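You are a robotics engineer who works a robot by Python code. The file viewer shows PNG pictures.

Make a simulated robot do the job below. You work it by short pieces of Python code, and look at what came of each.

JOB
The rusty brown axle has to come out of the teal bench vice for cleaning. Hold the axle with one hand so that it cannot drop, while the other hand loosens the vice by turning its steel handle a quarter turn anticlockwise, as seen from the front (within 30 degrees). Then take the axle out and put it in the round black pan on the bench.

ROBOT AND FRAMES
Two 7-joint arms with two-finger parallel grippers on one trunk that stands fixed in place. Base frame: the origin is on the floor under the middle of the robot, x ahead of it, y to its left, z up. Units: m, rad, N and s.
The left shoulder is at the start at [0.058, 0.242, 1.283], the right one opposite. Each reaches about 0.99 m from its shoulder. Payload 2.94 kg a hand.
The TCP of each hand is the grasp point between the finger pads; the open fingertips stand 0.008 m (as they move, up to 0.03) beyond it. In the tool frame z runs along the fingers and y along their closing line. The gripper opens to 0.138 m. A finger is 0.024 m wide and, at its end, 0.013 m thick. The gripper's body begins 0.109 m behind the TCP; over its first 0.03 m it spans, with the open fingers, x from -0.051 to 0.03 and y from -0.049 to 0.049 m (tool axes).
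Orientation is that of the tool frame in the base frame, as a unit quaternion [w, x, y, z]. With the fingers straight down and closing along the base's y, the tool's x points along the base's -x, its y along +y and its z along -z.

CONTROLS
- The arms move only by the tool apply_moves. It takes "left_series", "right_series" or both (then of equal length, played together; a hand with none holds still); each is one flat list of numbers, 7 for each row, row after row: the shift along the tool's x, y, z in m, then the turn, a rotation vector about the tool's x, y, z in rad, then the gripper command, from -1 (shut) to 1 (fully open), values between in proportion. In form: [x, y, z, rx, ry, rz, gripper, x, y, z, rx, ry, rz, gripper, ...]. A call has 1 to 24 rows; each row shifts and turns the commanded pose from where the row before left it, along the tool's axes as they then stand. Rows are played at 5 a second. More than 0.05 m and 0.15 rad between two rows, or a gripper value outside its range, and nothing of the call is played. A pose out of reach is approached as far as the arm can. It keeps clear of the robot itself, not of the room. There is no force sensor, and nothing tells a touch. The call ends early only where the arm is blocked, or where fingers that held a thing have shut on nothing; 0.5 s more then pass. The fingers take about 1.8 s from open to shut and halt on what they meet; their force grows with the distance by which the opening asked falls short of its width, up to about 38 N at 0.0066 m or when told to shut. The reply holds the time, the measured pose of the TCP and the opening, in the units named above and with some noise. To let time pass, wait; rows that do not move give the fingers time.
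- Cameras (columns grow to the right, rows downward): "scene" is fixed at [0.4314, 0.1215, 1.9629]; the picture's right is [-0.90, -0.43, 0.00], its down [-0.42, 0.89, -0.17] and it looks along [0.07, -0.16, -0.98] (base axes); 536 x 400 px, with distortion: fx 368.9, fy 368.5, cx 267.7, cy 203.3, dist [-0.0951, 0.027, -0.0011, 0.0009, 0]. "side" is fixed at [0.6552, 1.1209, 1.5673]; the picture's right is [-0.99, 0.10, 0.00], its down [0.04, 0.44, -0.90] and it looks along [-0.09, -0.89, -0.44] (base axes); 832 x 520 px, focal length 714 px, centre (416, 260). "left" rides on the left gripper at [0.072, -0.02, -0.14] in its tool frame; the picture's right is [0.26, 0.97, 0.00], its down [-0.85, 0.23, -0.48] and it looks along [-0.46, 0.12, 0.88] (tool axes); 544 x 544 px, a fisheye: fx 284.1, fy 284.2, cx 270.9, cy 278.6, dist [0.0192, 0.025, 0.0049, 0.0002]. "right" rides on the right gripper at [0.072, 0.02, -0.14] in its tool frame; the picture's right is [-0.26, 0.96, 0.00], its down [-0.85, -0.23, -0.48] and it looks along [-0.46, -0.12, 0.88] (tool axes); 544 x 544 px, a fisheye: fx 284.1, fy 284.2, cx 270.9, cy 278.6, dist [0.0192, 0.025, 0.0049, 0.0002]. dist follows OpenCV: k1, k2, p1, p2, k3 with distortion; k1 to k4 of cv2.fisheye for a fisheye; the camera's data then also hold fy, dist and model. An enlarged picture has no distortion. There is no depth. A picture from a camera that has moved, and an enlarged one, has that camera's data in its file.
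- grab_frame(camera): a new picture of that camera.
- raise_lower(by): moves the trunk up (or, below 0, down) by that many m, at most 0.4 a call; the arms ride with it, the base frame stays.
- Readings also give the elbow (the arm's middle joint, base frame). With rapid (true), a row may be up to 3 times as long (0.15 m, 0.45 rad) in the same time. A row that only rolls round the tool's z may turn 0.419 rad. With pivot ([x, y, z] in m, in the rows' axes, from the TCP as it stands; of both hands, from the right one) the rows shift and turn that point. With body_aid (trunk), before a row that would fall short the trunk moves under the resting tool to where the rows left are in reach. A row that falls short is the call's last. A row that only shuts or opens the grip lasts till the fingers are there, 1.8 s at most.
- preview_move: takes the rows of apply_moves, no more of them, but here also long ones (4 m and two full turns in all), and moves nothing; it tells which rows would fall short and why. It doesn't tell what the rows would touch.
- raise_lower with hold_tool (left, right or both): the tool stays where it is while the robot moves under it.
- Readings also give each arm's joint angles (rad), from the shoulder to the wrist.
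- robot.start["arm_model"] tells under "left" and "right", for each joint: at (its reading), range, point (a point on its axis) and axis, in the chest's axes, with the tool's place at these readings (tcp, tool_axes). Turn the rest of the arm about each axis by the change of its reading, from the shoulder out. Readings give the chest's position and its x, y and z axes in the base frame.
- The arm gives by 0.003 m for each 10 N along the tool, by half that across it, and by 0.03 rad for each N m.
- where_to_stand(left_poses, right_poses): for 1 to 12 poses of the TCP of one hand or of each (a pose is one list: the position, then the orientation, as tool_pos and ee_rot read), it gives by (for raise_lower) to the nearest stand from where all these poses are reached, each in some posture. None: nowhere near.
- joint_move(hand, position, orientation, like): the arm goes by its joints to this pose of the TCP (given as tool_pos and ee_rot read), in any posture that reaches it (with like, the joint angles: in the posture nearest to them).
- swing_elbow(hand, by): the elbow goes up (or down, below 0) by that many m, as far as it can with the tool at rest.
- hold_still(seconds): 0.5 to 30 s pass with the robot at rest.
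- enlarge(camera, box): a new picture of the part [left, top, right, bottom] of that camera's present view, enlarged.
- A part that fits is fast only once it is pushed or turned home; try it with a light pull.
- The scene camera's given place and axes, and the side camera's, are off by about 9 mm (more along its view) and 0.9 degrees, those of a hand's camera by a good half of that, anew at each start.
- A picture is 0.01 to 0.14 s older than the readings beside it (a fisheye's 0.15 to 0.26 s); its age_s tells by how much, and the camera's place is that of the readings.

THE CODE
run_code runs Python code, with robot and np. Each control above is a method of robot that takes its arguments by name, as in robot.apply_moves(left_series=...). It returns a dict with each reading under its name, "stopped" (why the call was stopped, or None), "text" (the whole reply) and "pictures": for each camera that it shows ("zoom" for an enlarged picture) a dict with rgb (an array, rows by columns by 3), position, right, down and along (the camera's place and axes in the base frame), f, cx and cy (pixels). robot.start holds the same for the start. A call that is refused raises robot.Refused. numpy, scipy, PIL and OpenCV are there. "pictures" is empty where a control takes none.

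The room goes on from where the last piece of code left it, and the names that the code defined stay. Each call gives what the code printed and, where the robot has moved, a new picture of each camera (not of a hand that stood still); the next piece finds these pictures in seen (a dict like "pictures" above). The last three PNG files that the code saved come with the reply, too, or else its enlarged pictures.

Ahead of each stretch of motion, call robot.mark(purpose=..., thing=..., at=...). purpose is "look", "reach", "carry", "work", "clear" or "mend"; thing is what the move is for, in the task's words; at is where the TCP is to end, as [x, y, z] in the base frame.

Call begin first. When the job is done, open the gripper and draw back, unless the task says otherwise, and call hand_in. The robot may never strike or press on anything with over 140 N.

Request:
begin()

```text
The code runs in /workdir/runs/start0.
time: 0.0
left_tool_pos: [0.5858, 0.0617, 1.1852]
left_ee_rot: [0.0, 0.0, 1.0, 0.0]
left_gripper_width: 0.138
left_joint angles: [1.642, 0.747, -1.028, 1.679, 1.759, -1.831, 1.316]
left_elbow: [0.4086, 0.3601, 1.3485]
right_tool_pos: [0.5738, -0.3686, 1.1598]
right_ee_rot: [0.0, -0.001, 1.0, 0.0]
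right_gripper_width: 0.1378
right_joint angles: [1.44, 1.323, -1.098, 1.408, -1.431, 1.763, -2.716]
right_elbow: [0.2795, -0.5395, 1.3487]
trunk travel left (down, up): [-0.433, 0.301]
chest position: [0.0141, -0.0004, 1.2612]
chest axes: [[0.9991, -0.0004, -0.0417], [0.0004, 1.0, 0.0002], [0.0417, -0.0002, 0.9991]]
at 0 s; pictures: scene, right, left, side
```

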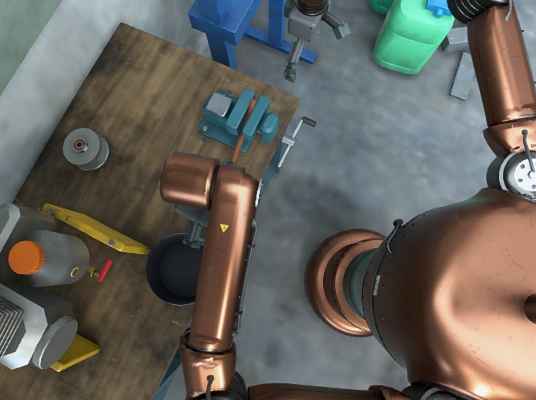

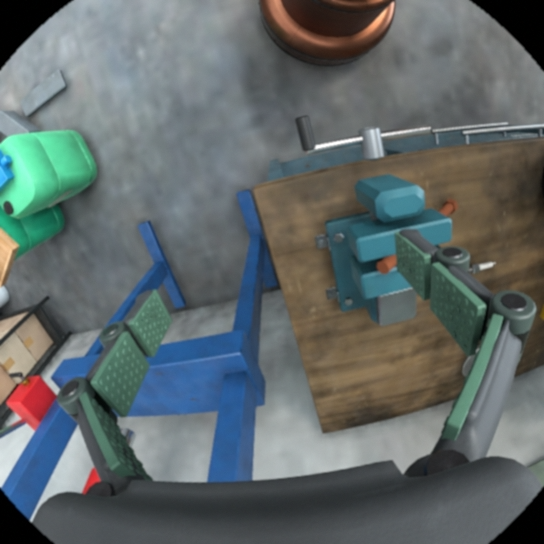

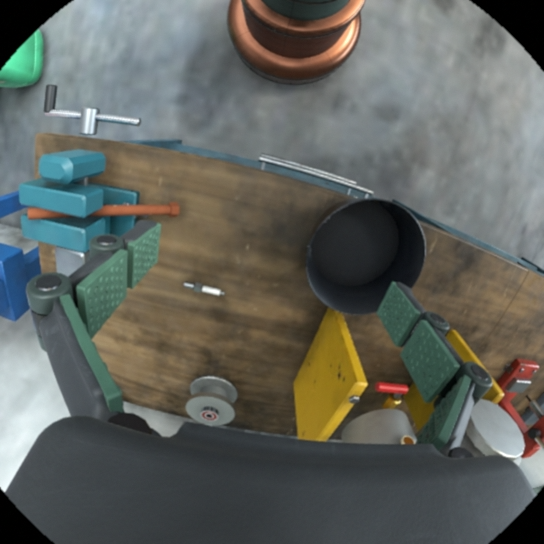

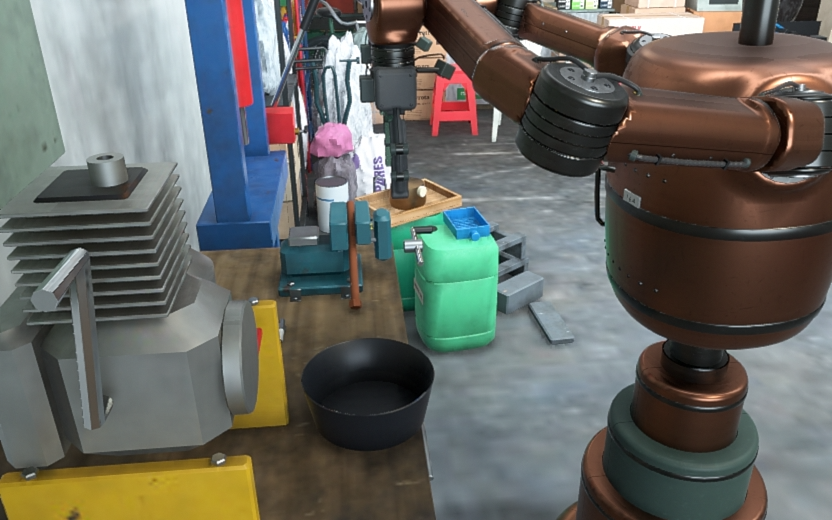

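```python
import cv2, json
from PIL import Image
print(robot.start.keys())
for k,v in robot.start['pictures'].items():
    print(k,{a:(b if a!='rgb' else b.shape) for a,b in v.items()})
print(robot.start['arm_model'])
S0=robot.start['pictures']
Z={}
Z['side']=robot.enlarge(camera='side',box=[270,170,450,330])['pictures']['zoom']
Z['scene']=robot.enlarge(camera='scene',box=[190,75,330,195])['pictures']['zoom']
Z['left']=robot.enlarge(camera='left',box=[10,70,200,260])['pictures']['zoom']
for k,v in Z.items():
    print(k,{a:(b if a!='rgb' else b.shape) for a,b in v.items()})
```

```text
dict_keys(['stopped', 'text', 'time', 'left_tool_pos', 'left_ee_rot', 'left_gripper_width', 'left_joint angles', 'left_elbow', 'right_tool_pos', 'right_ee_rot', 'right_gripper_width', 'right_joint angles', 'right_elbow', 'trunk travel left (down, up)', 'chest position', 'chest axes', 'pictures', 'arm_model'])
scene {'position': array([0.4314, 0.1215, 1.9629]), 'right': array([-0.9038, -0.428 ,  0.    ]), 'down': array([-0.4214,  0.89  , -0.1744]), 'along': array([ 0.0746, -0.1576, -0.9847]), 'f': 368.9, 'cx': 267.7, 'cy': 203.3, 'fy': 368.5, 'dist': array([-0.0951,  0.027 , -0.0011,  0.0009,  0.    ]), 'model': 'radial', 'age_s': 0.026, 'rgb': (400, 536, 3)}
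right {'position': array([ 0.5028, -0.3491,  1.2985]), 'right': array([ 0.2646,  0.9644, -0.0013]), 'down': array([ 0.8481, -0.232 ,  0.4763]), 'along': array([ 0.459 , -0.1271, -0.8793]), 'f': 284.1, 'cx': 270.9, 'cy': 278.6, 'fy': 284.2, 'dist': array([0.0192, 0.025 , 0.0049, 0.0002]), 'model': 'fisheye', 'age_s': 0.22, 'rgb': (544, 544, 3)}
left {'position': array([0.5139, 0.0434, 1.3249]), 'right': array([-2.608e-01,  9.654e-01, -7.000e-04]), 'down': array([0.8491, 0.2297, 0.4757]), 'along': array([ 0.4594,  0.1235, -0.8796]), 'f': 284.1, 'cx': 270.9, 'cy': 278.6, 'fy': 284.2, 'dist': array([0.0192, 0.025 , 0.0049, 0.0002]), 'model': 'fisheye', 'age_s': 0.192, 'rgb': (544, 544, 3)}
side {'position': array([0.6552, 1.1209, 1.5673]), 'right': array([-0.9949,  0.1004,  0.    ]), 'down': array([ 0.0443,  0.4387, -0.8976]), 'along': array([-0.0901, -0.893 , -0.4409]), 'f': 714.3, 'cx': 416.0, 'cy': 260.0, 'age_s': 0.041, 'rgb': (520, 832, 3)}
{'left': {'at': [1.64235, 0.747, -1.02835, 1.67953, 1.75912, -1.83033, 1.3158], 'range': [[-1.15192, 2.96706], [-0.40143, 2.56563], [-2.56563, 2.56563], [0.03491, 2.51327], [-2.86234, 2.86234], [-2.00713, 2.00713], [-3.00197, 3.00197]], 'point': [[0.0195, 0.1752, 0.0001], [0.0413, 0.2422, 0.0225], [0.1423, 0.2865, 0.0438], [0.3886, 0.3613, 0.1026], [0.4438, 0.2672, 0.1391], [0.5618, 0.0639, 0.2045], [0.5641, 0.0639, 0.1495]], 'axis': [[0.0001, -0.9554, -0.2953], [-0.0719, -0.2946, 0.9529], [-0.8993, -0.394, -0.1896], [0.2842, -0.1971, -0.9383], [-0.2327, 0.9352, -0.267], [-0.9669, -0.2521, -0.0403], [-0.0417, 0.0003, 0.9991]], 'slides': [False, False, False, False, False, False, False], 'tcp': [0.5725, 0.0639, -0.0523], 'tool_axes': [[-0.9991, 0.0002, -0.0417], [0.0002, 1.0, -0.0003], [0.0417, -0.0003, -0.9991]]}, 'right': {'at': [1.44025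, 1.32313, -1.09799, 1.40796, -1.43082, 1.76278, -2.7166], 'range': [[-1.15192, 2.96706], [-0.40143, 2.56563], [-2.56563, 2.56563], [0.03491, 2.51327], [-2.86234, 2.86234], [-2.00713, 2.00713], [-3.00197, 3.00197]], 'point': [[0.0195, -0.1747, 0.0002], [0.0412, -0.243, 0.0183], [0.0992, -0.3368, 0.0395], [0.2602, -0.5385, 0.095], [0.3702, -0.5227, 0.1251], [0.5513, -0.368, 0.1775], [0.5536, -0.368, 0.1226]], 'axis': [[-0.0001, -0.9553, 0.2957], [-0.1298, -0.2932, -0.9472], [0.5162, -0.8356, 0.1879], [-0.27, 0.0495, 0.9616], [0.8857, 0.4045, 0.2279], [-0.4117, 0.9112, -0.0173], [0.0417, -0.0001, -0.9991]], 'slides': [False, False, False, False, False, False, False], 'tcp': [0.5621, -0.368, -0.0793], 'tool_axes': [[-0.9991, 0.0004, -0.0417], [0.0004, 1.0, -0.0001], [0.0417, -0.0001, -0.9991]]}}
side {'position': array([0.6552, 1.1209, 1.5673]), 'right': array([-0.9949,  0.1004,  0.    ]), 'down': array([ 0.0443,  0.4387, -0.8976]), 'along': array([-0.0901, -0.893 , -0.4409]), 'f': 2321.6, 'cx': 598.0, 'cy': 292.5, 'age_s': 0.041, 'rgb': (520, 832, 3)}
scene {'position': array([0.4314, 0.1215, 1.9629]), 'right': array([-0.9038, -0.428 ,  0.    ]), 'down': array([-0.4214,  0.89  , -0.1744]), 'along': array([ 0.0746, -0.1576, -0.9847]), 'f': 1195.6, 'cx': 293.7, 'cy': 422.4, 'age_s': 0.026, 'rgb': (396, 536, 3)}
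left {'position': array([0.5139, 0.0434, 1.3249]), 'right': array([-2.608e-01,  9.654e-01, -7.000e-04]), 'down': array([0.8491, 0.2297, 0.4757]), 'along': array([ 0.4594,  0.1235, -0.8796]), 'f': 425.3, 'cx': 652.1, 'cy': 546.7, 'age_s': 0.192, 'rgb': (544, 544, 3)}
at 0 s; pictures: 002_zoom.png, 003_zoom.png, 004_zoom.png
```

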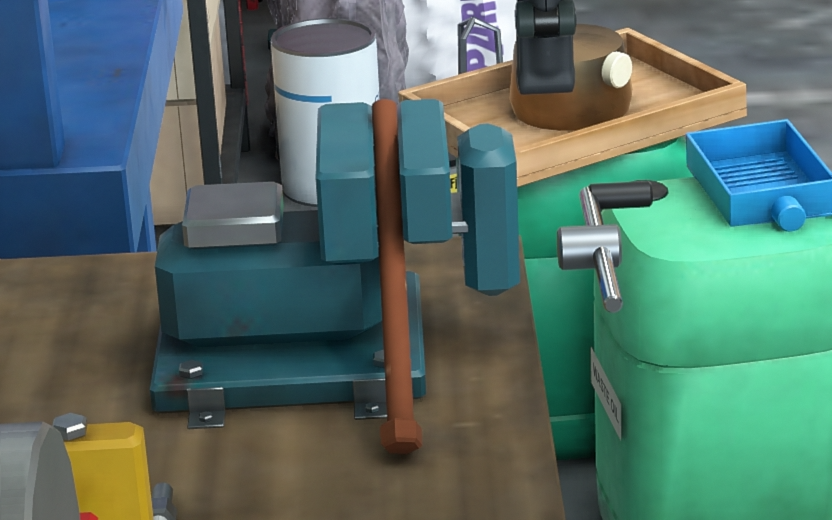

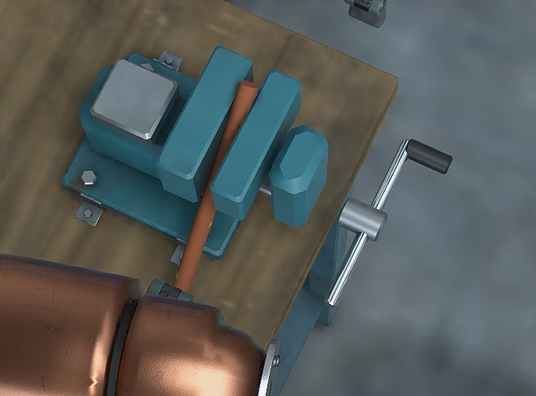

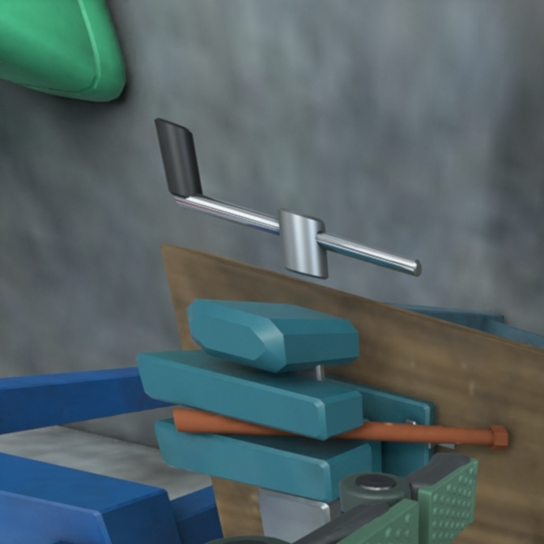

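```python
Z['right']=robot.enlarge(camera='right',box=[285,100,485,300])['pictures']['zoom']
Z['side2']=robot.enlarge(camera='side',box=[330,190,470,280])['pictures']['zoom']
Z['scene2']=robot.enlarge(camera='scene',box=[245,105,335,175])['pictures']['zoom']
for k,v in Z.items():
    print(k,{a:(b if a!='rgb' else b.shape) for a,b in v.items()})
```

```text
side {'position': array([0.6552, 1.1209, 1.5673]), 'right': array([-0.9949,  0.1004,  0.    ]), 'down': array([ 0.0443,  0.4387, -0.8976]), 'along': array([-0.0901, -0.893 , -0.4409]), 'f': 2321.6, 'cx': 598.0, 'cy': 292.5, 'age_s': 0.041, 'rgb': (520, 832, 3)}
scene {'position': array([0.4314, 0.1215, 1.9629]), 'right': array([-0.9038, -0.428 ,  0.    ]), 'down': array([-0.4214,  0.89  , -0.1744]), 'along': array([ 0.0746, -0.1576, -0.9847]), 'f': 1195.6, 'cx': 293.7, 'cy': 422.4, 'age_s': 0.026, 'rgb': (396, 536, 3)}
left {'position': array([0.5139, 0.0434, 1.3249]), 'right': array([-2.608e-01,  9.654e-01, -7.000e-04]), 'down': array([0.8491, 0.2297, 0.4757]), 'along': array([ 0.4594,  0.1235, -0.8796]), 'f': 425.3, 'cx': 652.1, 'cy': 546.7, 'age_s': 0.192, 'rgb': (544, 544, 3)}
right {'position': array([ 0.5028, -0.3491,  1.2985]), 'right': array([ 0.2646,  0.9644, -0.0013]), 'down': array([ 0.8481, -0.232 ,  0.4763]), 'along': array([ 0.459 , -0.1271, -0.8793]), 'f': 539.2, 'cx': -27.0, 'cy': 485.1, 'age_s': 0.22, 'rgb': (544, 544, 3)}
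side2 {'position': array([0.6552, 1.1209, 1.5673]), 'right': array([-0.9949,  0.1004,  0.    ]), 'down': array([ 0.0443,  0.4387, -0.8976]), 'along': array([-0.0901, -0.893 , -0.4409]), 'f': 4127.3, 'cx': 508.4, 'cy': 404.4, 'age_s': 0.041, 'rgb': (520, 832, 3)}
scene2 {'position': array([0.4314, 0.1215, 1.9629]), 'right': array([-0.9038, -0.428 ,  0.    ]), 'down': array([-0.4214,  0.89  , -0.1744]), 'along': array([ 0.0746, -0.1576, -0.9847]), 'f': 2056.7, 'cx': 142.4, 'cy': 553.4, 'age_s': 0.026, 'rgb': (396, 536, 3)}
at 0 s; pictures: 005_zoom.png, 006_zoom.png, 007_zoom.png
```

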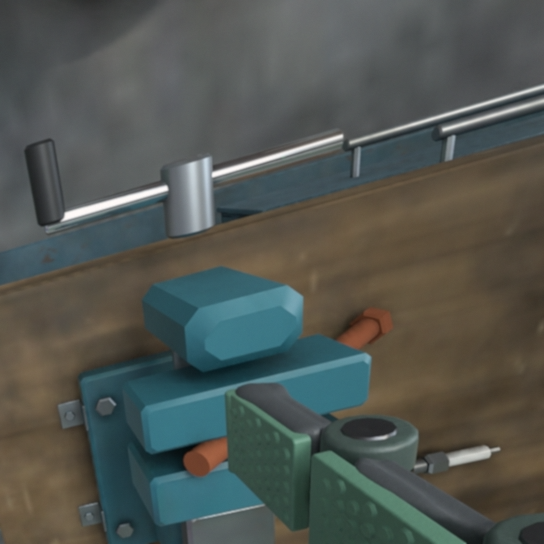

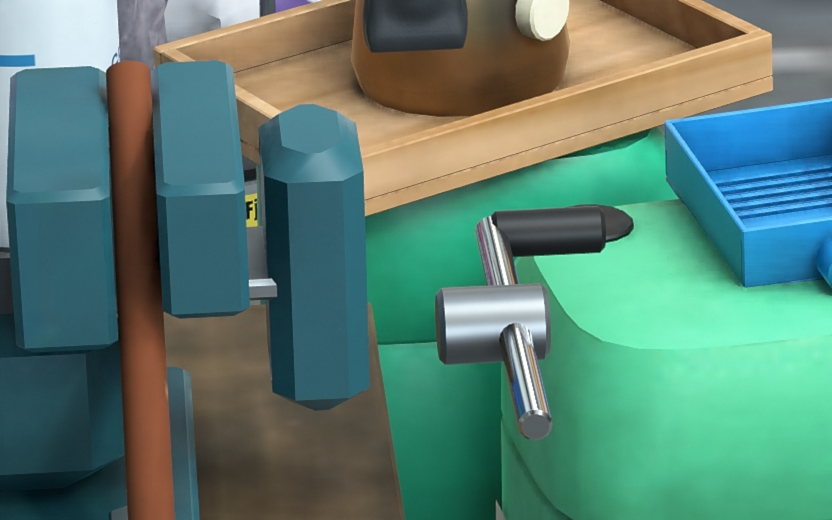

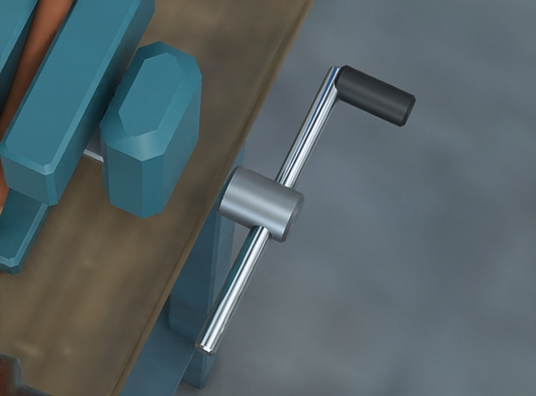

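```python
from scipy.spatial.transform import Rotation as R
from scipy.optimize import least_squares
np.set_printoptions(precision=4,suppress=True,linewidth=150)
def camM(c): return np.stack([c['right'],c['down'],c['along']],1)
def nray(c,u,v):
    fy=c.get('fy',c['f'])
    K=np.array([[c['f'],0,c['cx']],[0,fy,c['cy']],[0,0,1.]])
    p=np.array([[[u,v]]],float)
    if c.get('model')=='fisheye': q=cv2.fisheye.undistortPoints(p,K,np.array(c['dist']))[0,0]
    elif c.get('model')=='radial': q=cv2.undistortPoints(p,K,np.array(c['dist']))[0,0]
    else: q=np.array([(u-c['cx'])/c['f'],(v-c['cy'])/fy])
    d=np.array([q[0],q[1],1.]); return d/np.linalg.norm(d)
def ray(c,u,v):
    d=camM(c)@nray(c,u,v); return np.array(c['position']),d/np.linalg.norm(d)
def tri(rs):
    A=np.zeros((3,3));b=np.zeros(3)
    for o,d in rs:
        P=np.eye(3)-np.outer(d,d);A+=P;b+=P@o
    x=np.linalg.solve(A,b)
    return x,[float(np.linalg.norm(np.cross(x-o,d))) for o,d in rs]
def proj(c,X):
    X=np.atleast_2d(np.array(X,float)); p=(X-c['position'])@camM(c)
    fy=c.get('fy',c['f']);K=np.array([[c['f'],0,c['cx']],[0,fy,c['cy']],[0,0,1.]])
    if c.get('model')=='fisheye': return cv2.fisheye.projectPoints(p[None],np.zeros(3),np.zeros(3),K,np.array(c['dist']))[0].reshape(-1,2)
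    return cv2.projectPoints(p,np.zeros(3),np.zeros(3),K,np.array(c.get('dist',np.zeros(5))))[0].reshape(-1,2)
obs={
'knob_tip':[('right',40,143),('side2',604,230),('scene2',409,111),('left',173,123)],
'knob_base':[('right',50,222),('side2',496,233),('scene2',342,80),('left',187,196)],
'hub_front':[('right',187,160),('side2',547,321),('scene2',293,217),('left',302,215)],
'hub_back':[('right',191,230),('side2',440,325),('scene2',230,191),('left',307,273)],
'bar_end':[('right',343,139),('side2',535,425),('scene2',205,348),('left',417,268)],
'axle_head':[('right',377,323),('side',402,436),('left',500,437)],
'axle_tail':[('right',197,462),('side',385,108),('scene',248,87),('left',177,420)],
}
for k,o in obs.items():
    x,e=tri([ray(Z[c],u,v) for c,u,v in o]);print(k,x,np.array(e))
Z['left2']=robot.enlarge(camera='left',box=[100,170,240,310])['pictures']['zoom']
Z['side3']=robot.enlarge(camera='side',box=[280,320,460,460])['pictures']['zoom']
Z['left3']=robot.enlarge(camera='left',box=[285,175,445,335])['pictures']['zoom']
```

```text
knob_tip [ 0.4833 -0.3088  0.9338] [0.0059 0.0089 0.0085 0.0065]
knob_base [ 0.524  -0.3104  0.9334] [0.0063 0.0084 0.0079 0.0073]
hub_front [ 0.514  -0.2286  0.9354] [0.0057 0.0091 0.0089 0.0068]
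hub_back [ 0.5515 -0.2287  0.9355] [0.0056 0.0076 0.0078 0.0067]
bar_end [ 0.5264 -0.1444  0.9374] [0.0063 0.0084 0.009  0.0056]
axle_head [ 0.6581 -0.0805  0.887 ] [0.0064 0.0077 0.0019]
axle_tail [ 0.659  -0.2642  1.0242] [0.0053 0.0078 0.0059 0.0052]
at 0 s; pictures: 008_zoom.png, 009_zoom.png, 010_zoom.png
```

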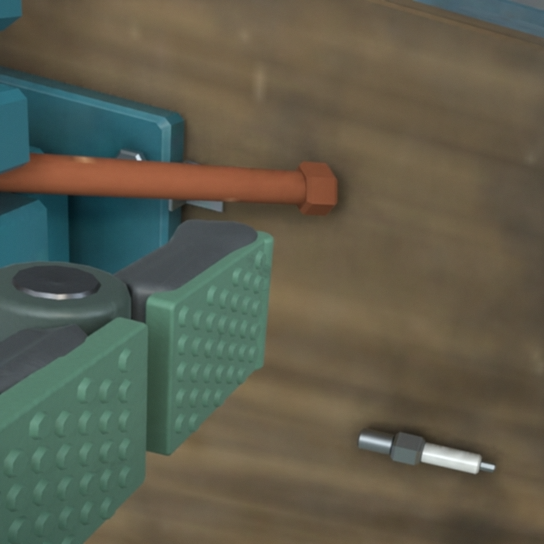

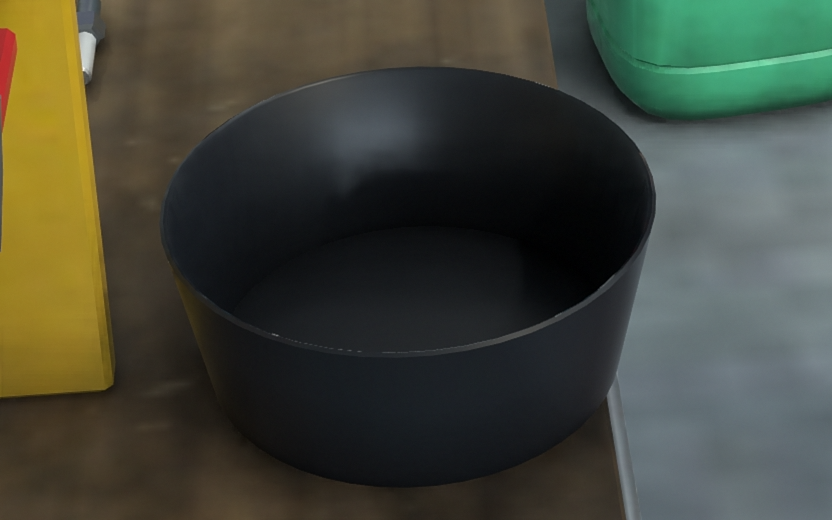

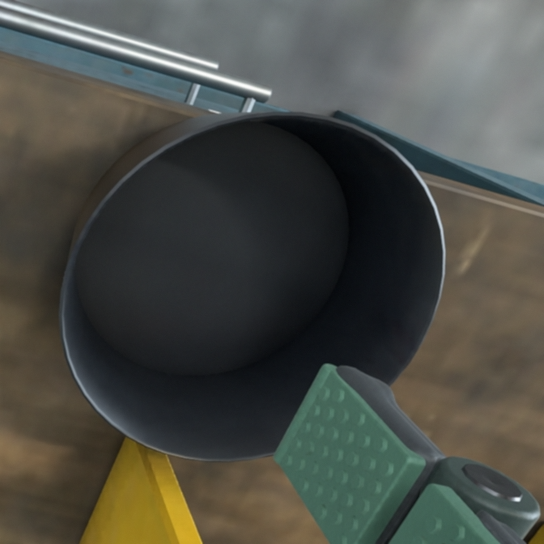

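```python
Z['scene3']=robot.enlarge(camera='scene',box=[40,110,220,320])['pictures']['zoom']
Z['scene4']=robot.enlarge(camera='scene',box=[255,0,375,90])['pictures']['zoom']
Z['side4']=robot.enlarge(camera='side',box=[330,30,480,210])['pictures']['zoom']
```

```text
at 0 s; pictures: 011_zoom.png, 012_zoom.png, 013_zoom.png
```

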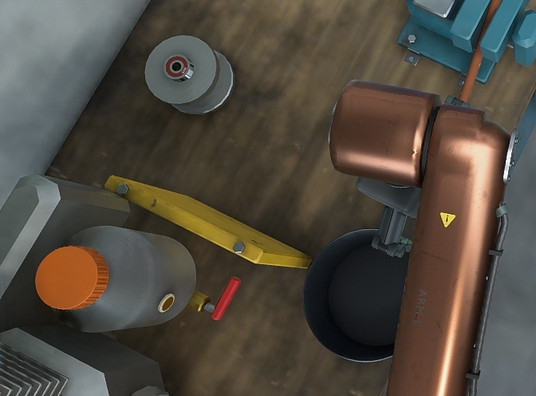

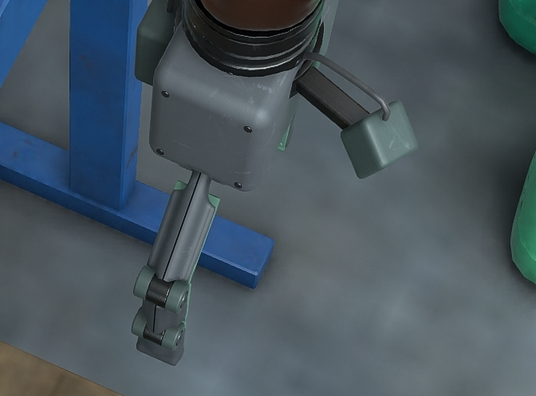

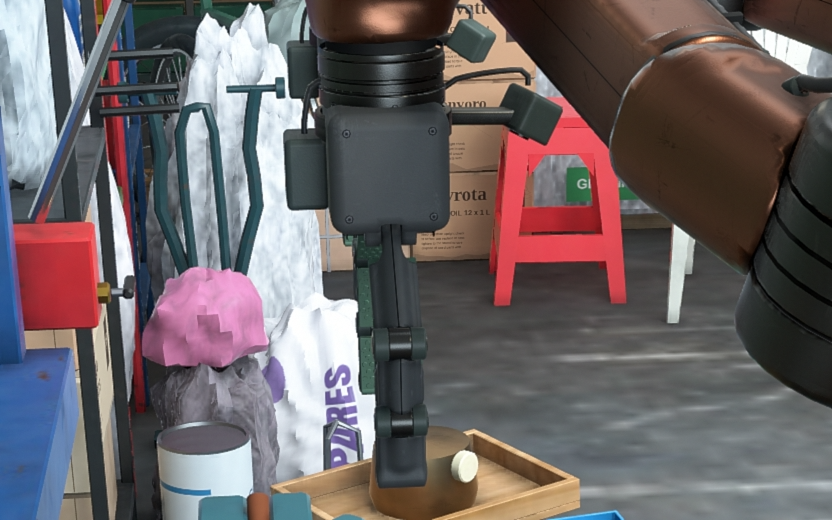

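```python
Z['left4']=robot.enlarge(camera='left',box=[170,290,420,450])['pictures']['zoom']
Z['right2']=robot.enlarge(camera='right',box=[235,170,405,340])['pictures']['zoom']
Z['scene5']=robot.enlarge(camera='scene',box=[195,80,290,170])['pictures']['zoom']
```

```text
at 0 s; pictures: 014_zoom.png, 015_zoom.png, 016_zoom.png
```

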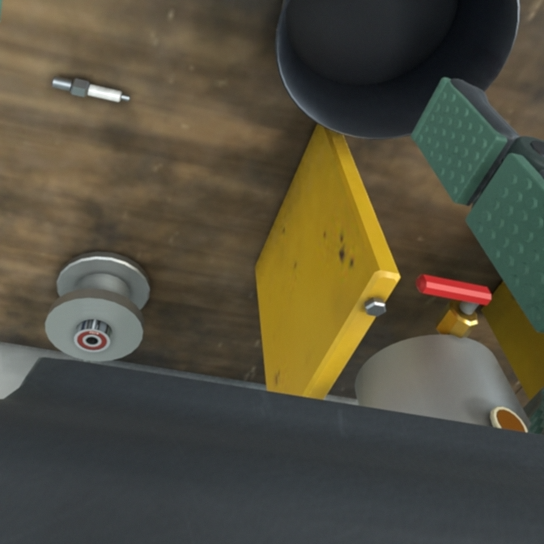

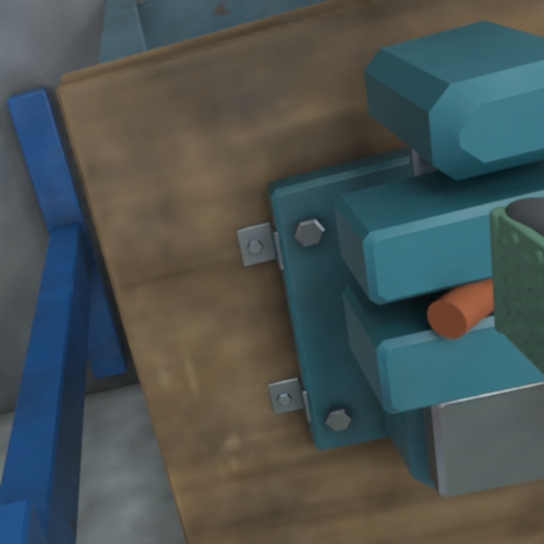

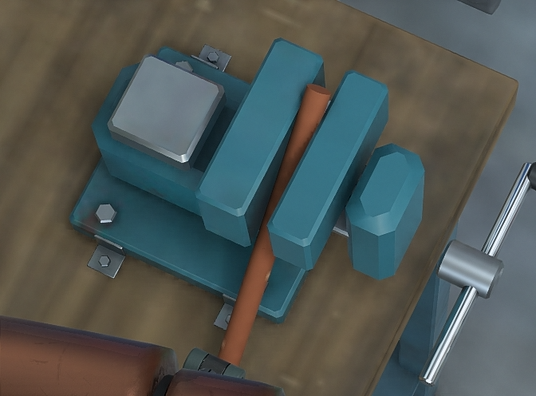

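```python
for k in S0: Z[k+'0']=S0[k]
def grp(n):
    for g in ['scene','side','left','right']:
        if n.startswith(g): return g
obs.update({
'axle_head':[('right',377,323),('side',402,436),('left',500,437),('left2',319,188)],
'axle_tail':[('right',197,462),('right2',446,319),('scene5',318,90),('left',177,420)],
'bench_corner':[('scene',398,79),('scene5',518,80),('left',162,245),('right2',58,88)],
'bench_far':[('scene0',121,22),('right0',323,433)],
'plug_tip':[('right',499,450),('left2',494,467)],
'spool':[('scene3',176,66),('left4',92,341)],
'ybolt':[('scene3',239,248),('left4',376,309),('side0',254,299)],
'boltLR':[('scene5',105,212),('side',191,368)],
'tabLR':[('scene5',104,261),('side',207,415)],
'tabRR':[('scene5',212,56),('right2',285,399)],
'red1':[('scene3',237,280),('left4',422,284)],
'red2':[('scene3',216,318),('left4',490,296)],
'lfinger':[('side4',402,487)],
'rfinger':[('scene4',158,353)],
'lcam':[('side4',533,114)],
'rcam':[('side4',472,39),('scene4',380,140)],
'jawF_L':[('scene5',290,238),('side2',202,188),('left',323,420),('right',368,378)],
'jawF_R':[('scene5',370,80),('side2',194,64),('left',142,372),('right2',374,266)],
'jawB_L':[('scene5',221,203),('side2',58,192),('left',327,480)],
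'jawB_R':[('scene5',297,48),('side2',58,70),('left',160,442),('right2',388,378)],
})
names=[k for k in obs if len(obs[k])>1 and k not in('rcam',)]
G=['scene','side','left','right']
def fixcam(c,p):
    c=dict(c); M=camM(c)
    c['position']=np.array(c['position'])+M@p[:3]
    M=M@R.from_rotvec(p[3:]).as_matrix()
    c['right'],c['down'],c['along']=M[:,0],M[:,1],M[:,2]
    return c
def BA(names,verbose=True):
    X0=np.array([tri([ray(Z[c],u,v) for c,u,v in obs[k]])[0] for k in names])
    pre=[(i,c,nray(Z[c],u,v)) for i,k in enumerate(names) for c,u,v in obs[k]]
    def res(p):
        cp=p[:24].reshape(4,6);X=p[24:].reshape(-1,3);r=[]
        for i,c,d in pre:
            cc=fixcam(Z[c],cp[G.index(grp(c))]);dd=camM(cc)@d
            r+=list(np.cross(X[i]-cc['position'],dd)/0.001)
        for j,g in enumerate(G):
            s=1 if j<2 else 0.55
            r+=list(cp[j,:3]/(s*np.array([.005,.005,.008])))+list(cp[j,3:]/(s*0.009))
        return np.array(r)
    sol=least_squares(res,np.r_[np.zeros(24),X0.ravel()],loss='soft_l1')
    cp=sol.x[:24].reshape(4,6);X=sol.x[24:].reshape(-1,3)
    CP={g:cp[j] for j,g in enumerate(G)}
    cov=np.linalg.inv(sol.jac.T@sol.jac);sd=np.sqrt(np.diag(cov))[24:].reshape(-1,3)
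    if verbose:
        print(cp)
        for i,k in enumerate(names):
            x,e=tri([ray(fixcam(Z[c],CP[grp(c)]),u,v) for c,u,v in obs[k]]);print(k,X[i],np.array(e)*1000,sd[i]*1000)
    return CP,dict(zip(names,X))
CP,P=BA(names)
def C(n): return fixcam(Z[n],CP[grp(n)])
print(proj(C('side4'),[S0['left']['position'],S0['right']['position'],[0.5858,0.0617+.069+.006,1.1852-.008]]))
print(proj(C('scene4'),[S0['right']['position'],[0.5738,-0.3686+.069+.006,1.1598-.008]]))
```

```text
[[-0.0006  0.0029 -0.0002 -0.0049 -0.0058 -0.0013]
 [ 0.0004 -0.0004  0.002  -0.0021 -0.0079  0.0119]
 [-0.0009  0.0034 -0.0019  0.0045 -0.0015  0.0028]
 [-0.0005 -0.0026  0.002   0.0002 -0.0001 -0.0054]]
knob_tip [ 0.4863 -0.3073  0.9315] [0.3458 0.5132 0.5582 0.2848] [3.5409 2.8547 4.6929]
knob_base [ 0.527  -0.309   0.9309] [1.0986 0.6292 1.1274 0.5898] [3.5914 2.8695 4.7343]
hub_front [ 0.517  -0.2273  0.9323] [0.3193 0.7248 0.9695 0.5187] [3.4898 2.6563 4.4895]
hub_back [ 0.5546 -0.2273  0.9324] [0.2235 0.6966 1.2665 0.6214] [3.5318 2.6344 4.4877]
bar_end [ 0.5293 -0.1429  0.9337] [1.0169 0.9643 1.2088 0.2447] [3.4398 2.6199 4.4841]
axle_head [ 0.6618 -0.0825  0.8838] [0.4843 0.2341 0.1922 0.4842] [3.7166 2.6011 4.5163]
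axle_tail [ 0.6627 -0.2634  1.0223] [0.5463 0.5156 0.6687 0.533 ] [3.5914 2.5583 4.1639]
bench_corner [ 0.572  -0.3968  0.8645] [0.9226 0.8317 0.7783 0.6189] [3.8719 3.355  5.63  ]
bench_far [ 1.2448 -0.3978  0.8663] [0.2005 0.2005] [7.722  4.2751 6.7309]
plug_tip [0.8013 0.0294 0.8783] [0.0166 0.0166] [4.5433 2.9198 5.4027]
spool [1.0858 0.0506 0.9572] [0.1003 0.1003] [6.0675 3.207  5.9726]
ybolt [0.7991 0.2407 1.0855] [0.0446 0.1134 0.0752] [3.5202 3.1233 3.5603]
boltLR [ 0.7905 -0.1686  0.8924] [0.6248 0.6248] [4.0828 2.9987 4.8992]
tabLR [ 0.7807 -0.1405  0.874 ] [0.4468 0.4468] [4.0635 2.9898 4.8999]
tabRR [ 0.782  -0.3153  0.8718] [0.045 0.045] [4.499  3.0493 5.6312]
red1 [0.7903 0.282  1.0623] [0.2756 0.2756] [4.02   3.5154 4.5228]
red2 [0.7896 0.3379 1.0629] [0.8357 0.8357] [4.1252 3.8496 4.5762]
jawF_L [ 0.6388 -0.1696  1.0155] [1.2406 0.5248 0.4636 0.5847] [3.454  2.4555 4.0383]
jawF_R [ 0.6377 -0.2859  1.0154] [0.132  0.4718 0.7867 0.3715] [3.5511 2.6428 4.2242]
jawB_L [ 0.6867 -0.1712  1.016 ] [0.2667 0.9494 0.8527] [3.5601 2.6381 4.2709]
jawB_R [ 0.6875 -0.2858  1.0159] [1.518  0.311  1.2444 0.1889] [3.6794 2.6675 4.2409]
[[519.4132 160.2491]
 [462.3642  73.3585]
 [403.1859 495.9669]]
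[[361.9087 161.4485]
 [162.0895 353.0998]]
at 0 s; pictures: none, as the robot has not moved
```

```python
def fitcirc(o,x0):
    rs=[ray(C(c),u,v) for c,pts in o.items() for u,v in pts]
    def res(p):
        return [np.linalg.norm((a+d*(p[2]-a[2])/d[2])[:2]-p[:2])-p[3] for a,d in rs]
    s=least_squares(res,x0);return s.x,np.abs(s.fun).max()
print(fitcirc({'side3':[(161,225),(190,153),(300,86),(420,68),(560,88),(640,155),(656,200),(620,275),(520,335),(390,355),(280,340),(190,284)],
 'left3':[(62,310),(82,235),(130,172),(200,130),(280,113),(360,130),(420,180),(444,260),(422,340),(215,461),(150,450),(90,400)],
 'scene3':[(304,295),(320,250),(370,229),(320,337),(370,361)]},[.68,.27,.97,.11]))
print(fitcirc({'left3':[(80,290),(130,355),(200,375),(280,345),(335,280),(348,220),(325,155),(260,122)],'side3':[(235,305),(300,250),(420,225),(530,245),(595,290)]},[.68,.27,.87,.1]))
print('axle len',np.linalg.norm(P['axle_head']-P['axle_tail']))
d=P['axle_head']-P['axle_tail'];print(d/np.linalg.norm(d),np.degrees(np.arctan2(-d[2],d[1])))
def depth(n,X): c=C(n);return (X-c['position'])@c['along']
print('knob dia',44*depth('side2',P['knob_tip'])/Z['side2']['f'],'bar',33*depth('side2',P['bar_end'])/Z['side2']['f'],'hub',77*depth('side2',P['hub_front'])/Z['side2']['f'])
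print('axle dia',44*depth('side2',P['axle_tail'])/Z['side2']['f'],'head',41*depth('side',P['axle_head'])/Z['side']['f'])
Z['side5']=robot.enlarge(camera='side',box=[300,240,420,320])['pictures']['zoom']
Z['left5']=robot.enlarge(camera='left',box=[95,165,190,260])['pictures']['zoom']
Z['right3']=robot.enlarge(camera='right',box=[290,95,390,195])['pictures']['zoom']
```

```text
(array([0.6477, 0.2346, 0.9441, 0.0985]), np.float64(0.003480145807764179))
(array([0.6481, 0.2345, 0.873 , 0.081 ]), np.float64(0.002142953119599972))
axle len 0.22785224455618408
[-0.0043  0.7939 -0.608 ] 37.444408853074016
knob dia 0.016721713645387923 bar 0.01133202467878547 hub 0.027876547269237092
axle dia 0.015720569902190524 head 0.024274203492274785
at 0 s; pictures: 017_zoom.png, 018_zoom.png, 019_zoom.png
```

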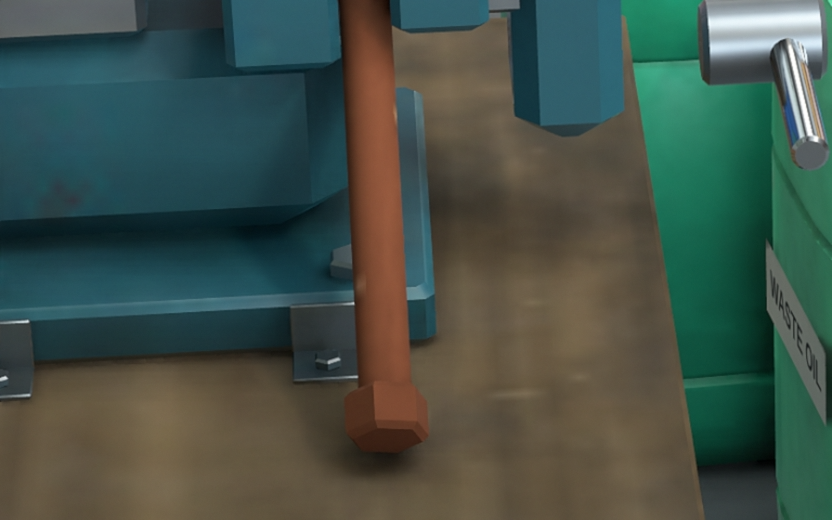

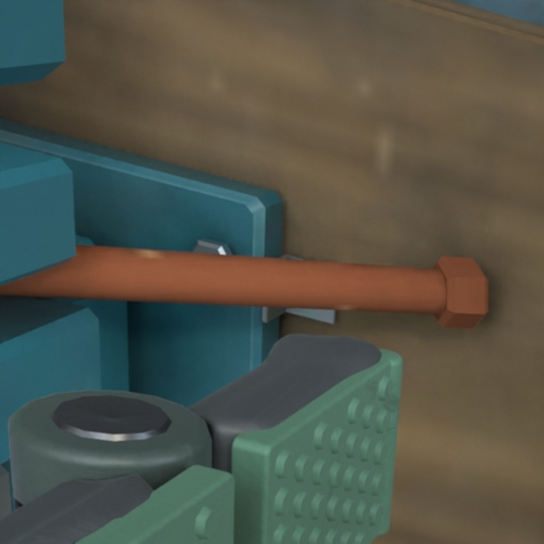

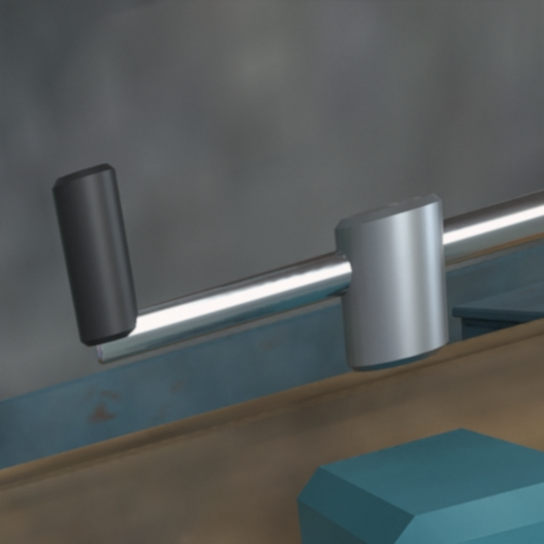

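```python
def q2R(q): return R.from_quat([q[1],q[2],q[3],q[0]])
def R2q(r): q=r.as_quat(); return [float(q[3]),float(q[0]),float(q[1]),float(q[2])]
def axesR(x,z):
    z=np.array(z,float);z/=np.linalg.norm(z);x=np.array(x,float);x-=z*(x@z);x/=np.linalg.norm(x)
    return R.from_matrix(np.stack([x,np.cross(z,x),z],1))
last=robot.start
def pose(h,r=None):
    r=r or last
    return np.array(r[h+'_tool_pos']),q2R(r[h+'_ee_rot'])
def rows_from(p0,R0,path):
    rows=[]
    for p,Rr,g in path:
        rows.append(list(R0.inv().apply(p-p0))+list((R0.inv()*Rr).as_rotvec())+[g]);p0,R0=p,Rr
    return np.array(rows,float)
def flat(r): return [float(x) for x in np.array(r).ravel()]
def gw(w): return float(np.clip(w/0.138*2-1,-1,1))
AM=robot.start['arm_model']
def FK(h,q,r=None):
    r=r or last
    m=AM[h];Rr=R.identity();t=np.zeros(3);pts=[]
    for i in range(7):
        a=np.array(m['axis'][i]);a/=np.linalg.norm(a);p=np.array(m['point'][i]);Ri=R.from_rotvec(a*(q[i]-m['at'][i]))
        pts.append(Rr.apply(p)+t)
        t=Rr.apply(p-Ri.apply(p))+t;Rr=Rr*Ri
    Cc=R.from_matrix(np.array(r['chest axes']).T);cp=np.array(r['chest position'])
    return Cc.apply(Rr.apply(m['tcp'])+t)+cp,Cc*Rr*R.from_matrix(np.array(m['tool_axes']).T),Cc.apply(np.array(pts))+cp
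def IK(h,p,Rr,q0):
    rg=np.array(AM[h]['range'])
    def res(q):
        a,b,_=FK(h,q);return np.r_[(a-p)*100,(b.inv()*Rr).as_rotvec()*30,(q-q0)*0.3]
    s=least_squares(res,np.clip(q0,rg[:,0]+1e-3,rg[:,1]-1e-3),bounds=(rg[:,0],rg[:,1]));return s.x,np.abs(s.fun[:6]).max()
def interp(p0,R0,p1,R1,s): return p0+(p1-p0)*s,R0*R.from_rotvec((R0.inv()*R1).as_rotvec()*s)
def track(h,poses,n=6):
    q=np.array(last[h+'_joint angles']);p0,R0=pose(h)
    for p1,R1 in poses:
        em=0
        for s in np.linspace(0,1,n+1)[1:]:
            q,e=IK(h,*interp(p0,R0,p1,R1,s),q);em=max(em,e)
        print('   ',q.round(2),round(em,3),'elbow',FK(h,q)[2][3].round(2));p0,R0=p1,R1
print(FK('left',last['left_joint angles'])[0],FK('right',last['right_joint angles'])[0])
def LR(t,sg): t=np.radians(t);return axesR([0,sg,0],[0,-np.sin(t),-np.cos(t)])
for sg in(1,-1):
    print('sg',sg)
    ps=[(np.array([.662,-.09,1.01]),LR(25,sg)),(np.array([.662,-.13,.935]),LR(25,sg)),(np.array([.662,-.05,1.05]),LR(25,sg)),(np.array([.648,.24,1.03]),LR(10,sg)),(np.array([.648,.24,.92]),LR(10,sg))]
    track('left',ps)
    print(robot.preview_move(left_series=flat(rows_from(*pose('left'),[(a,b,1) for a,b in ps])))['text'])
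```

```text
[0.5841 0.0635 1.1851] [ 0.5722 -0.3686  1.1583]
sg 1
    [ 1.38  0.45 -1.05  1.34  1.55 -1.31 -0.47] 0.002 elbow [0.42 0.29 1.22]
    [ 1.33  0.31 -1.12  1.2   1.48 -1.21 -0.51] 0.0 elbow [0.42 0.24 1.18]
    [ 1.39  0.55 -1.01  1.42  1.6  -1.37 -0.47] 0.0 elbow [0.42 0.32 1.23]
    [ 1.26  1.01 -1.02  1.62  1.63 -1.54 -0.72] 0.0 elbow [0.35 0.48 1.26]
    [ 1.13  0.94 -1.09  1.57  1.51 -1.39 -0.76] 0.0 elbow [0.34 0.47 1.2 ]
every row is in reach
sg -1
    [ 1.41  0.46 -1.11  1.34  1.6  -1.27  2.67] 0.001 elbow [0.43 0.29 1.23]
    [ 1.36  0.33 -1.17  1.2   1.53 -1.18  2.63] 0.0 elbow [0.42 0.24 1.19]
    [ 1.43  0.57 -1.07  1.42  1.65 -1.33  2.67] 0.0 elbow [0.42 0.32 1.25]
    [ 1.31  1.03 -1.09  1.62  1.67 -1.5   2.42] 0.0 elbow [0.35 0.48 1.27]
    [ 1.18  0.96 -1.16  1.57  1.55 -1.35  2.39] 0.0 elbow [0.35 0.47 1.22]
every row is in reach
at 0 s; pictures: scene, side
```

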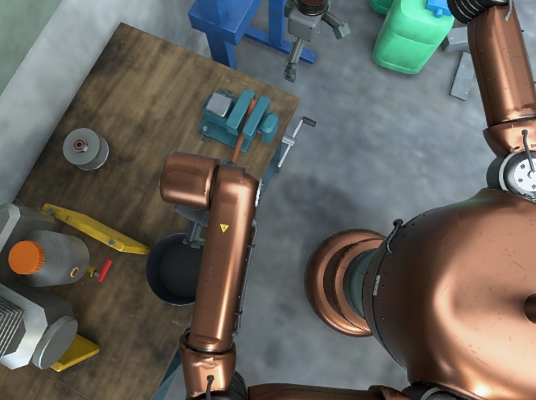

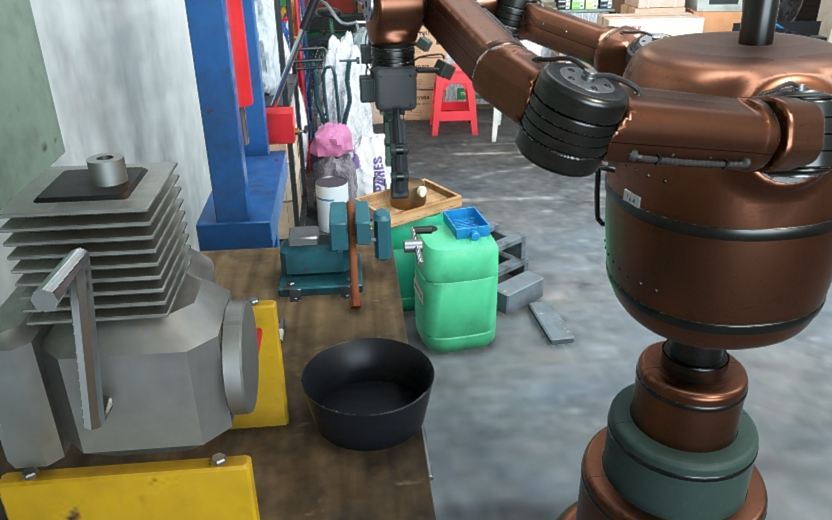

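```python
hub=np.array([.503,-.2275,.932]);knob=np.array([.503,-.308,.931])
def turnposes(p,Rr,angs):
    out=[]
    for a in angs:
        Q=R.from_rotvec([-np.radians(a),0,0]);out.append((hub+Q.apply(p-hub),Q*Rr))
    return out
cands={'side90':axesR([-1,0,0],[0,1,0]),'side70':axesR([-1,0,0],[0,np.sin(1.22),-np.cos(1.22)]),'side60':axesR([-1,0,0],[0,np.sin(1.05),-np.cos(1.05)]),
'front_camright':axesR([0,-1,0],[1,0,0]),'front_camdown':axesR([0,0,-1],[1,0,0])}
for k,Rr in cands.items():
    print(k);z=Rr.apply([0,0,1]);p=knob-z*0.012
    ps=[(p-z*.07,Rr)]+turnposes(p,Rr,[0,30,60,90])
    track('right',ps,4)
    print(robot.preview_move(right_series=flat(rows_from(*pose('right'),[(a,b,1) for a,b in ps])))['text'])
```

```text
side90
    [ 0.3   0.49  0.5   1.08 -1.33  2.01 -3.  ] 5.163 elbow [ 0.16 -0.43  0.96]
    [ 0.32  0.37  0.52  1.17 -1.42  2.01 -3.  ] 4.901 elbow [ 0.17 -0.39  0.94]
    [ 0.37  0.59  0.31  1.37 -1.57  1.94 -3.  ] 3.407 elbow [ 0.19 -0.46  0.98]
    [ 0.52  0.71  0.11  1.67 -1.82  2.01 -2.7 ] 0.0 elbow [ 0.23 -0.48  1.03]
    [ 0.9   0.89 -0.49  1.79 -1.88  2.01 -2.32] 0.001 elbow [ 0.31 -0.49  1.14]
right hand would fall short: row 1, 2, 3 (row 1: joint 6, 7 at its end (1 is at the shoulder); short by 0.117 m and 0.768 rad; another posture of the arm reaches the last pose; with body_aid the robot looks for a place from which the rows are in reach)
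side70
    [ 0.34  0.61  0.43  1.22 -1.49  2.01 -3.  ] 3.615 elbow [ 0.17 -0.47  0.98]
    [ 0.32  0.49  0.4   1.3  -1.57  1.97 -3.  ] 3.438 elbow [ 0.17 -0.43  0.96]
    [ 0.41  0.74  0.14  1.53 -1.69  1.89 -2.88] 1.91 elbow [ 0.19 -0.49  1.02]
    [ 0.68  0.87 -0.2   1.76 -1.89  2.01 -2.52] 0.001 elbow [ 0.27 -0.5   1.09]
    [ 1.24  0.91 -1.    1.75 -1.85  2.01 -2.13] 0.002 elbow [ 0.36 -0.45  1.23]
right hand would fall short: row 1, 2, 3 (row 1: joint 7 at its end (1 is at the shoulder); short by 0.077 m and 0.436 rad; another posture of the arm reaches the last pose; with body_aid the robot looks for a place from which the rows are in reach)
side60
    [ 0.36  0.66  0.38  1.29 -1.57  2.01 -3.  ] 2.513 elbow [ 0.18 -0.48  1.  ]
    [ 0.32  0.61  0.26  1.36 -1.57  1.88 -3.  ] 2.39 elbow [ 0.17 -0.46  0.98]
    [ 0.45  0.81  0.05  1.61 -1.76  1.89 -2.79] 0.817 elbow [ 0.2  -0.51  1.04]
    [ 0.8   0.93 -0.41  1.78 -1.91  2.01 -2.42] 0.001 elbow [ 0.29 -0.51  1.13]
    [ 1.41  0.86 -1.24  1.71 -1.82  2.01 -2.05] 0.002 elbow [ 0.39 -0.42  1.27]
right hand would fall short: row 1, 2, 3 (row 1: joint 6, 7 at its end (1 is at the shoulder); short by 0.05 m and 0.262 rad; another posture of the arm reaches the last pose; with body_aid the robot looks for a place from which the rows are in reach)
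front_camright
    [ 1.71  0.37 -2.57  2.35 -2.86  2.01 -1.7 ] 7.875 elbow [ 0.43 -0.24  1.3 ]
    [ 1.7   0.35 -2.57  2.21 -2.86  2.01 -1.72] 7.03 elbow [ 0.43 -0.24  1.29]
    [ 1.8   0.37 -2.57  2.31 -2.86  2.01 -2.24] 6.299 elbow [ 0.43 -0.23  1.33]
    [ 1.88  0.35 -2.57  2.37 -2.86  2.01 -2.75] 6.21 elbow [ 0.42 -0.22  1.36]
    [ 1.97  0.06 -2.57  2.35 -2.56  2.01 -3.  ] 4.081 elbow [ 0.4  -0.1   1.35]
right hand would fall short: row 1, 2, 3, 4, 5 (row 1: joint 3, 4 at its end (1 is at the shoulder); short by 0.106 m and 0.785 rad; another posture of the arm reaches the last pose; with body_aid the robot looks for a place from which the rows are in reach)
front_camdown
    [-0.61  0.39  0.05  2.22 -2.86 -0.01 -3.  ] 0.569 elbow [-0.18 -0.38  0.97]
    [-0.42  0.38  0.06  2.12 -2.86  0.09 -3.  ] 0.747 elbow [-0.11 -0.38  0.94]
    [-0.38  0.81  0.11  2.31 -2.86  0.37 -3.  ] 6.071 elbow [-0.07 -0.52  1.02]
    [-0.05  1.28 -0.05  2.51 -2.86  0.88 -3.  ] 10.349 elbow [ 0.05 -0.61  1.15]
    [ 1.92  0.29 -2.57  2.38 -2.86  2.01 -1.68] 12.451 elbow [ 0.42 -0.19  1.36]
right hand would fall short: row 1, 2, 3, 4, 5 (row 1: joint 5, 7 at its end (1 is at the shoulder); short by 0.01 m and 0.052 rad; another posture of the arm reaches the last pose; with body_aid the robot looks for a place from which the rows are in reach)
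at 0 s; pictures: scene, side
```

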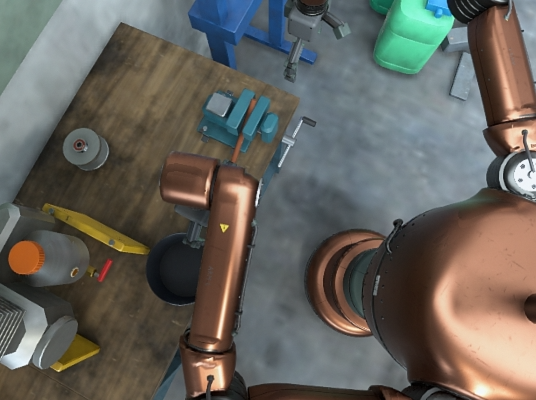

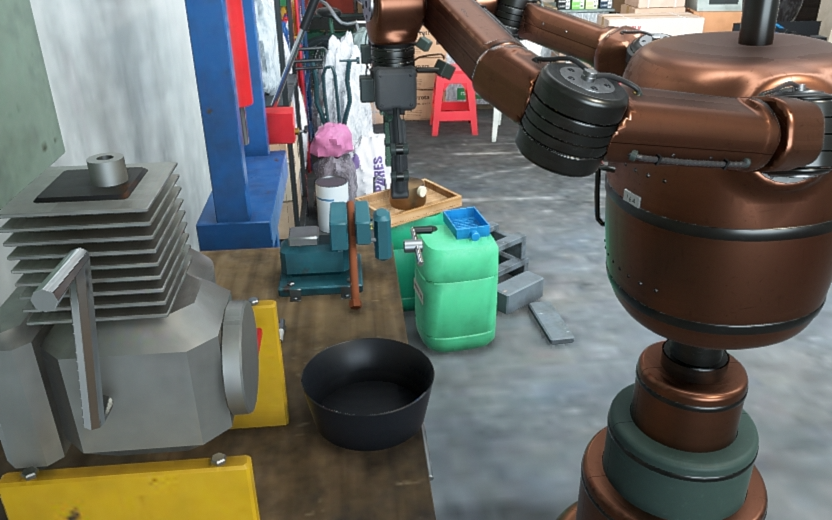

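```python
def RR(al,be,sg):
    al,be=np.radians(al),np.radians(be)
    z=np.array([np.sin(be),np.cos(be)*np.sin(al),-np.cos(be)*np.cos(al)]);y=sg*np.array([0,np.cos(al),np.sin(al)])
    return axesR(np.cross(y,z),z)
p0,R0=pose('right')
for sg in(1,-1):
  for al in(90,70,50):
    for be in(0,25,45,60):
        Rr=RR(al,be,sg);z=Rr.apply([0,0,1]);p=knob-z*0.012
        ps=[(p-z*.07,Rr)]+turnposes(p,Rr,[0,30,60,90])
        ps.append((ps[-1][0]-ps[-1][1].apply([0,0,.08]),ps[-1][1]))
        if sg<0:
            pm,Rm=interp(p0,R0,ps[0][0],RR(al,be,1),.5);ps=[(pm,Rm*R.from_rotvec([0,0,np.pi/2]))]+ps
        print(sg,al,be,robot.preview_move(right_series=flat(rows_from(p0,R0,[(a,b,1) for a,b in ps])))['text'][:150])
```

```text
1 90 0 right hand would fall short: row 1, 2, 3 (row 1: joint 6, 7 at its end (1 is at the shoulder); short by 0.117 m and 0.768 rad; another posture of the 
1 90 25 right hand would fall short: row 1, 2, 3 (row 1: joint 7 at its end (1 is at the shoulder); short by 0.059 m and 0.384 rad; another posture of the arm
1 90 45 right hand would fall short: row 1, 2, 3, 6 (row 1: joint 7 at its end (1 is at the shoulder); short by 0.027 m and 0.175 rad; another posture of the 
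1 90 60 right hand would fall short: row 1, 2, 3, 5, 6 (row 1: joint 7 at its end (1 is at the shoulder); short by 0.021 m and 0.14 rad; the last pose is in r
1 70 0 right hand would fall short: row 1, 2, 3 (row 1: joint 6, 7 at its end (1 is at the shoulder); short by 0.077 m and 0.436 rad; another posture of the 
1 70 25 right hand would fall short: row 1, 2, 3 (row 1: joint 7 at its end (1 is at the shoulder); short by 0.031 m and 0.175 rad; another posture of the arm
1 70 45 right hand would fall short: row 1, 2, 3 (row 1: joint 7 at its end (1 is at the shoulder); short by 0.021 m and 0.122 rad; another posture of the arm
1 70 60 right hand would fall short: row 1, 2, 3, 5, 6 (row 1: joint 7 at its end (1 is at the shoulder); short by 0.021 m and 0.14 rad; the last pose is in r
1 50 0 right hand would fall short: row 1, 2, 6 (row 1: joint 6, 7 at its end (1 is at the shoulder); short by 0.02 m and 0.087 rad; another posture of the a
1 50 25 every row is in reach
1 50 45 every row is in reach
1 50 60 right hand would fall short: row 3, 4, 5, 6 (row 3: joint 3, 7 at its end (1 is at the shoulder); short by 0.022 m and 0.244 rad; another posture of t
-1 90 0 every row is in reach
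-1 90 25 every row is in reach
-1 90 45 right hand would fall short: row 6, 7 (row 6: joint 4 at its end (1 is at the shoulder); short by 0.039 m and 0.436 rad; another posture of the arm re
-1 90 60 right hand would fall short: row 6, 7 (row 6: joint 4 at its end (1 is at the shoulder); short by 0.032 m and 0.384 rad; the last pose is in reach wit
-1 70 0 every row is in reach
-1 70 25 every row is in reach
-1 70 45 right hand would fall short: row 5, 6, 7 (row 5: joint 4 at its end (1 is at the shoulder); short by 0.016 m and 0.175 rad; another posture of the arm
-1 70 60 right hand would fall short: row 5, 6, 7 (row 5: joint 4 at its end (1 is at the shoulder); short by 0.007 m and 0.087 rad; the last pose is in reach 
-1 50 0 right hand would fall short: row 7 (row 7: the arm would meet the other arm; short by 0.062 m and 0.0 rad; another posture of the arm reaches the last
-1 50 25 every row is in reach
-1 50 45 right hand would fall short: row 5, 6, 7 (row 5: joint 4 at its end (1 is at the shoulder); short by 0.032 m and 0.367 rad; another posture of the arm
-1 50 60 right hand would fall short: row 2, 3, 4, 5, 6, 7 (row 2: joint 3 at its end (1 is at the shoulder); short by 0.077 m and 1.169 rad; another posture o
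at 0 s; pictures: scene, side
```

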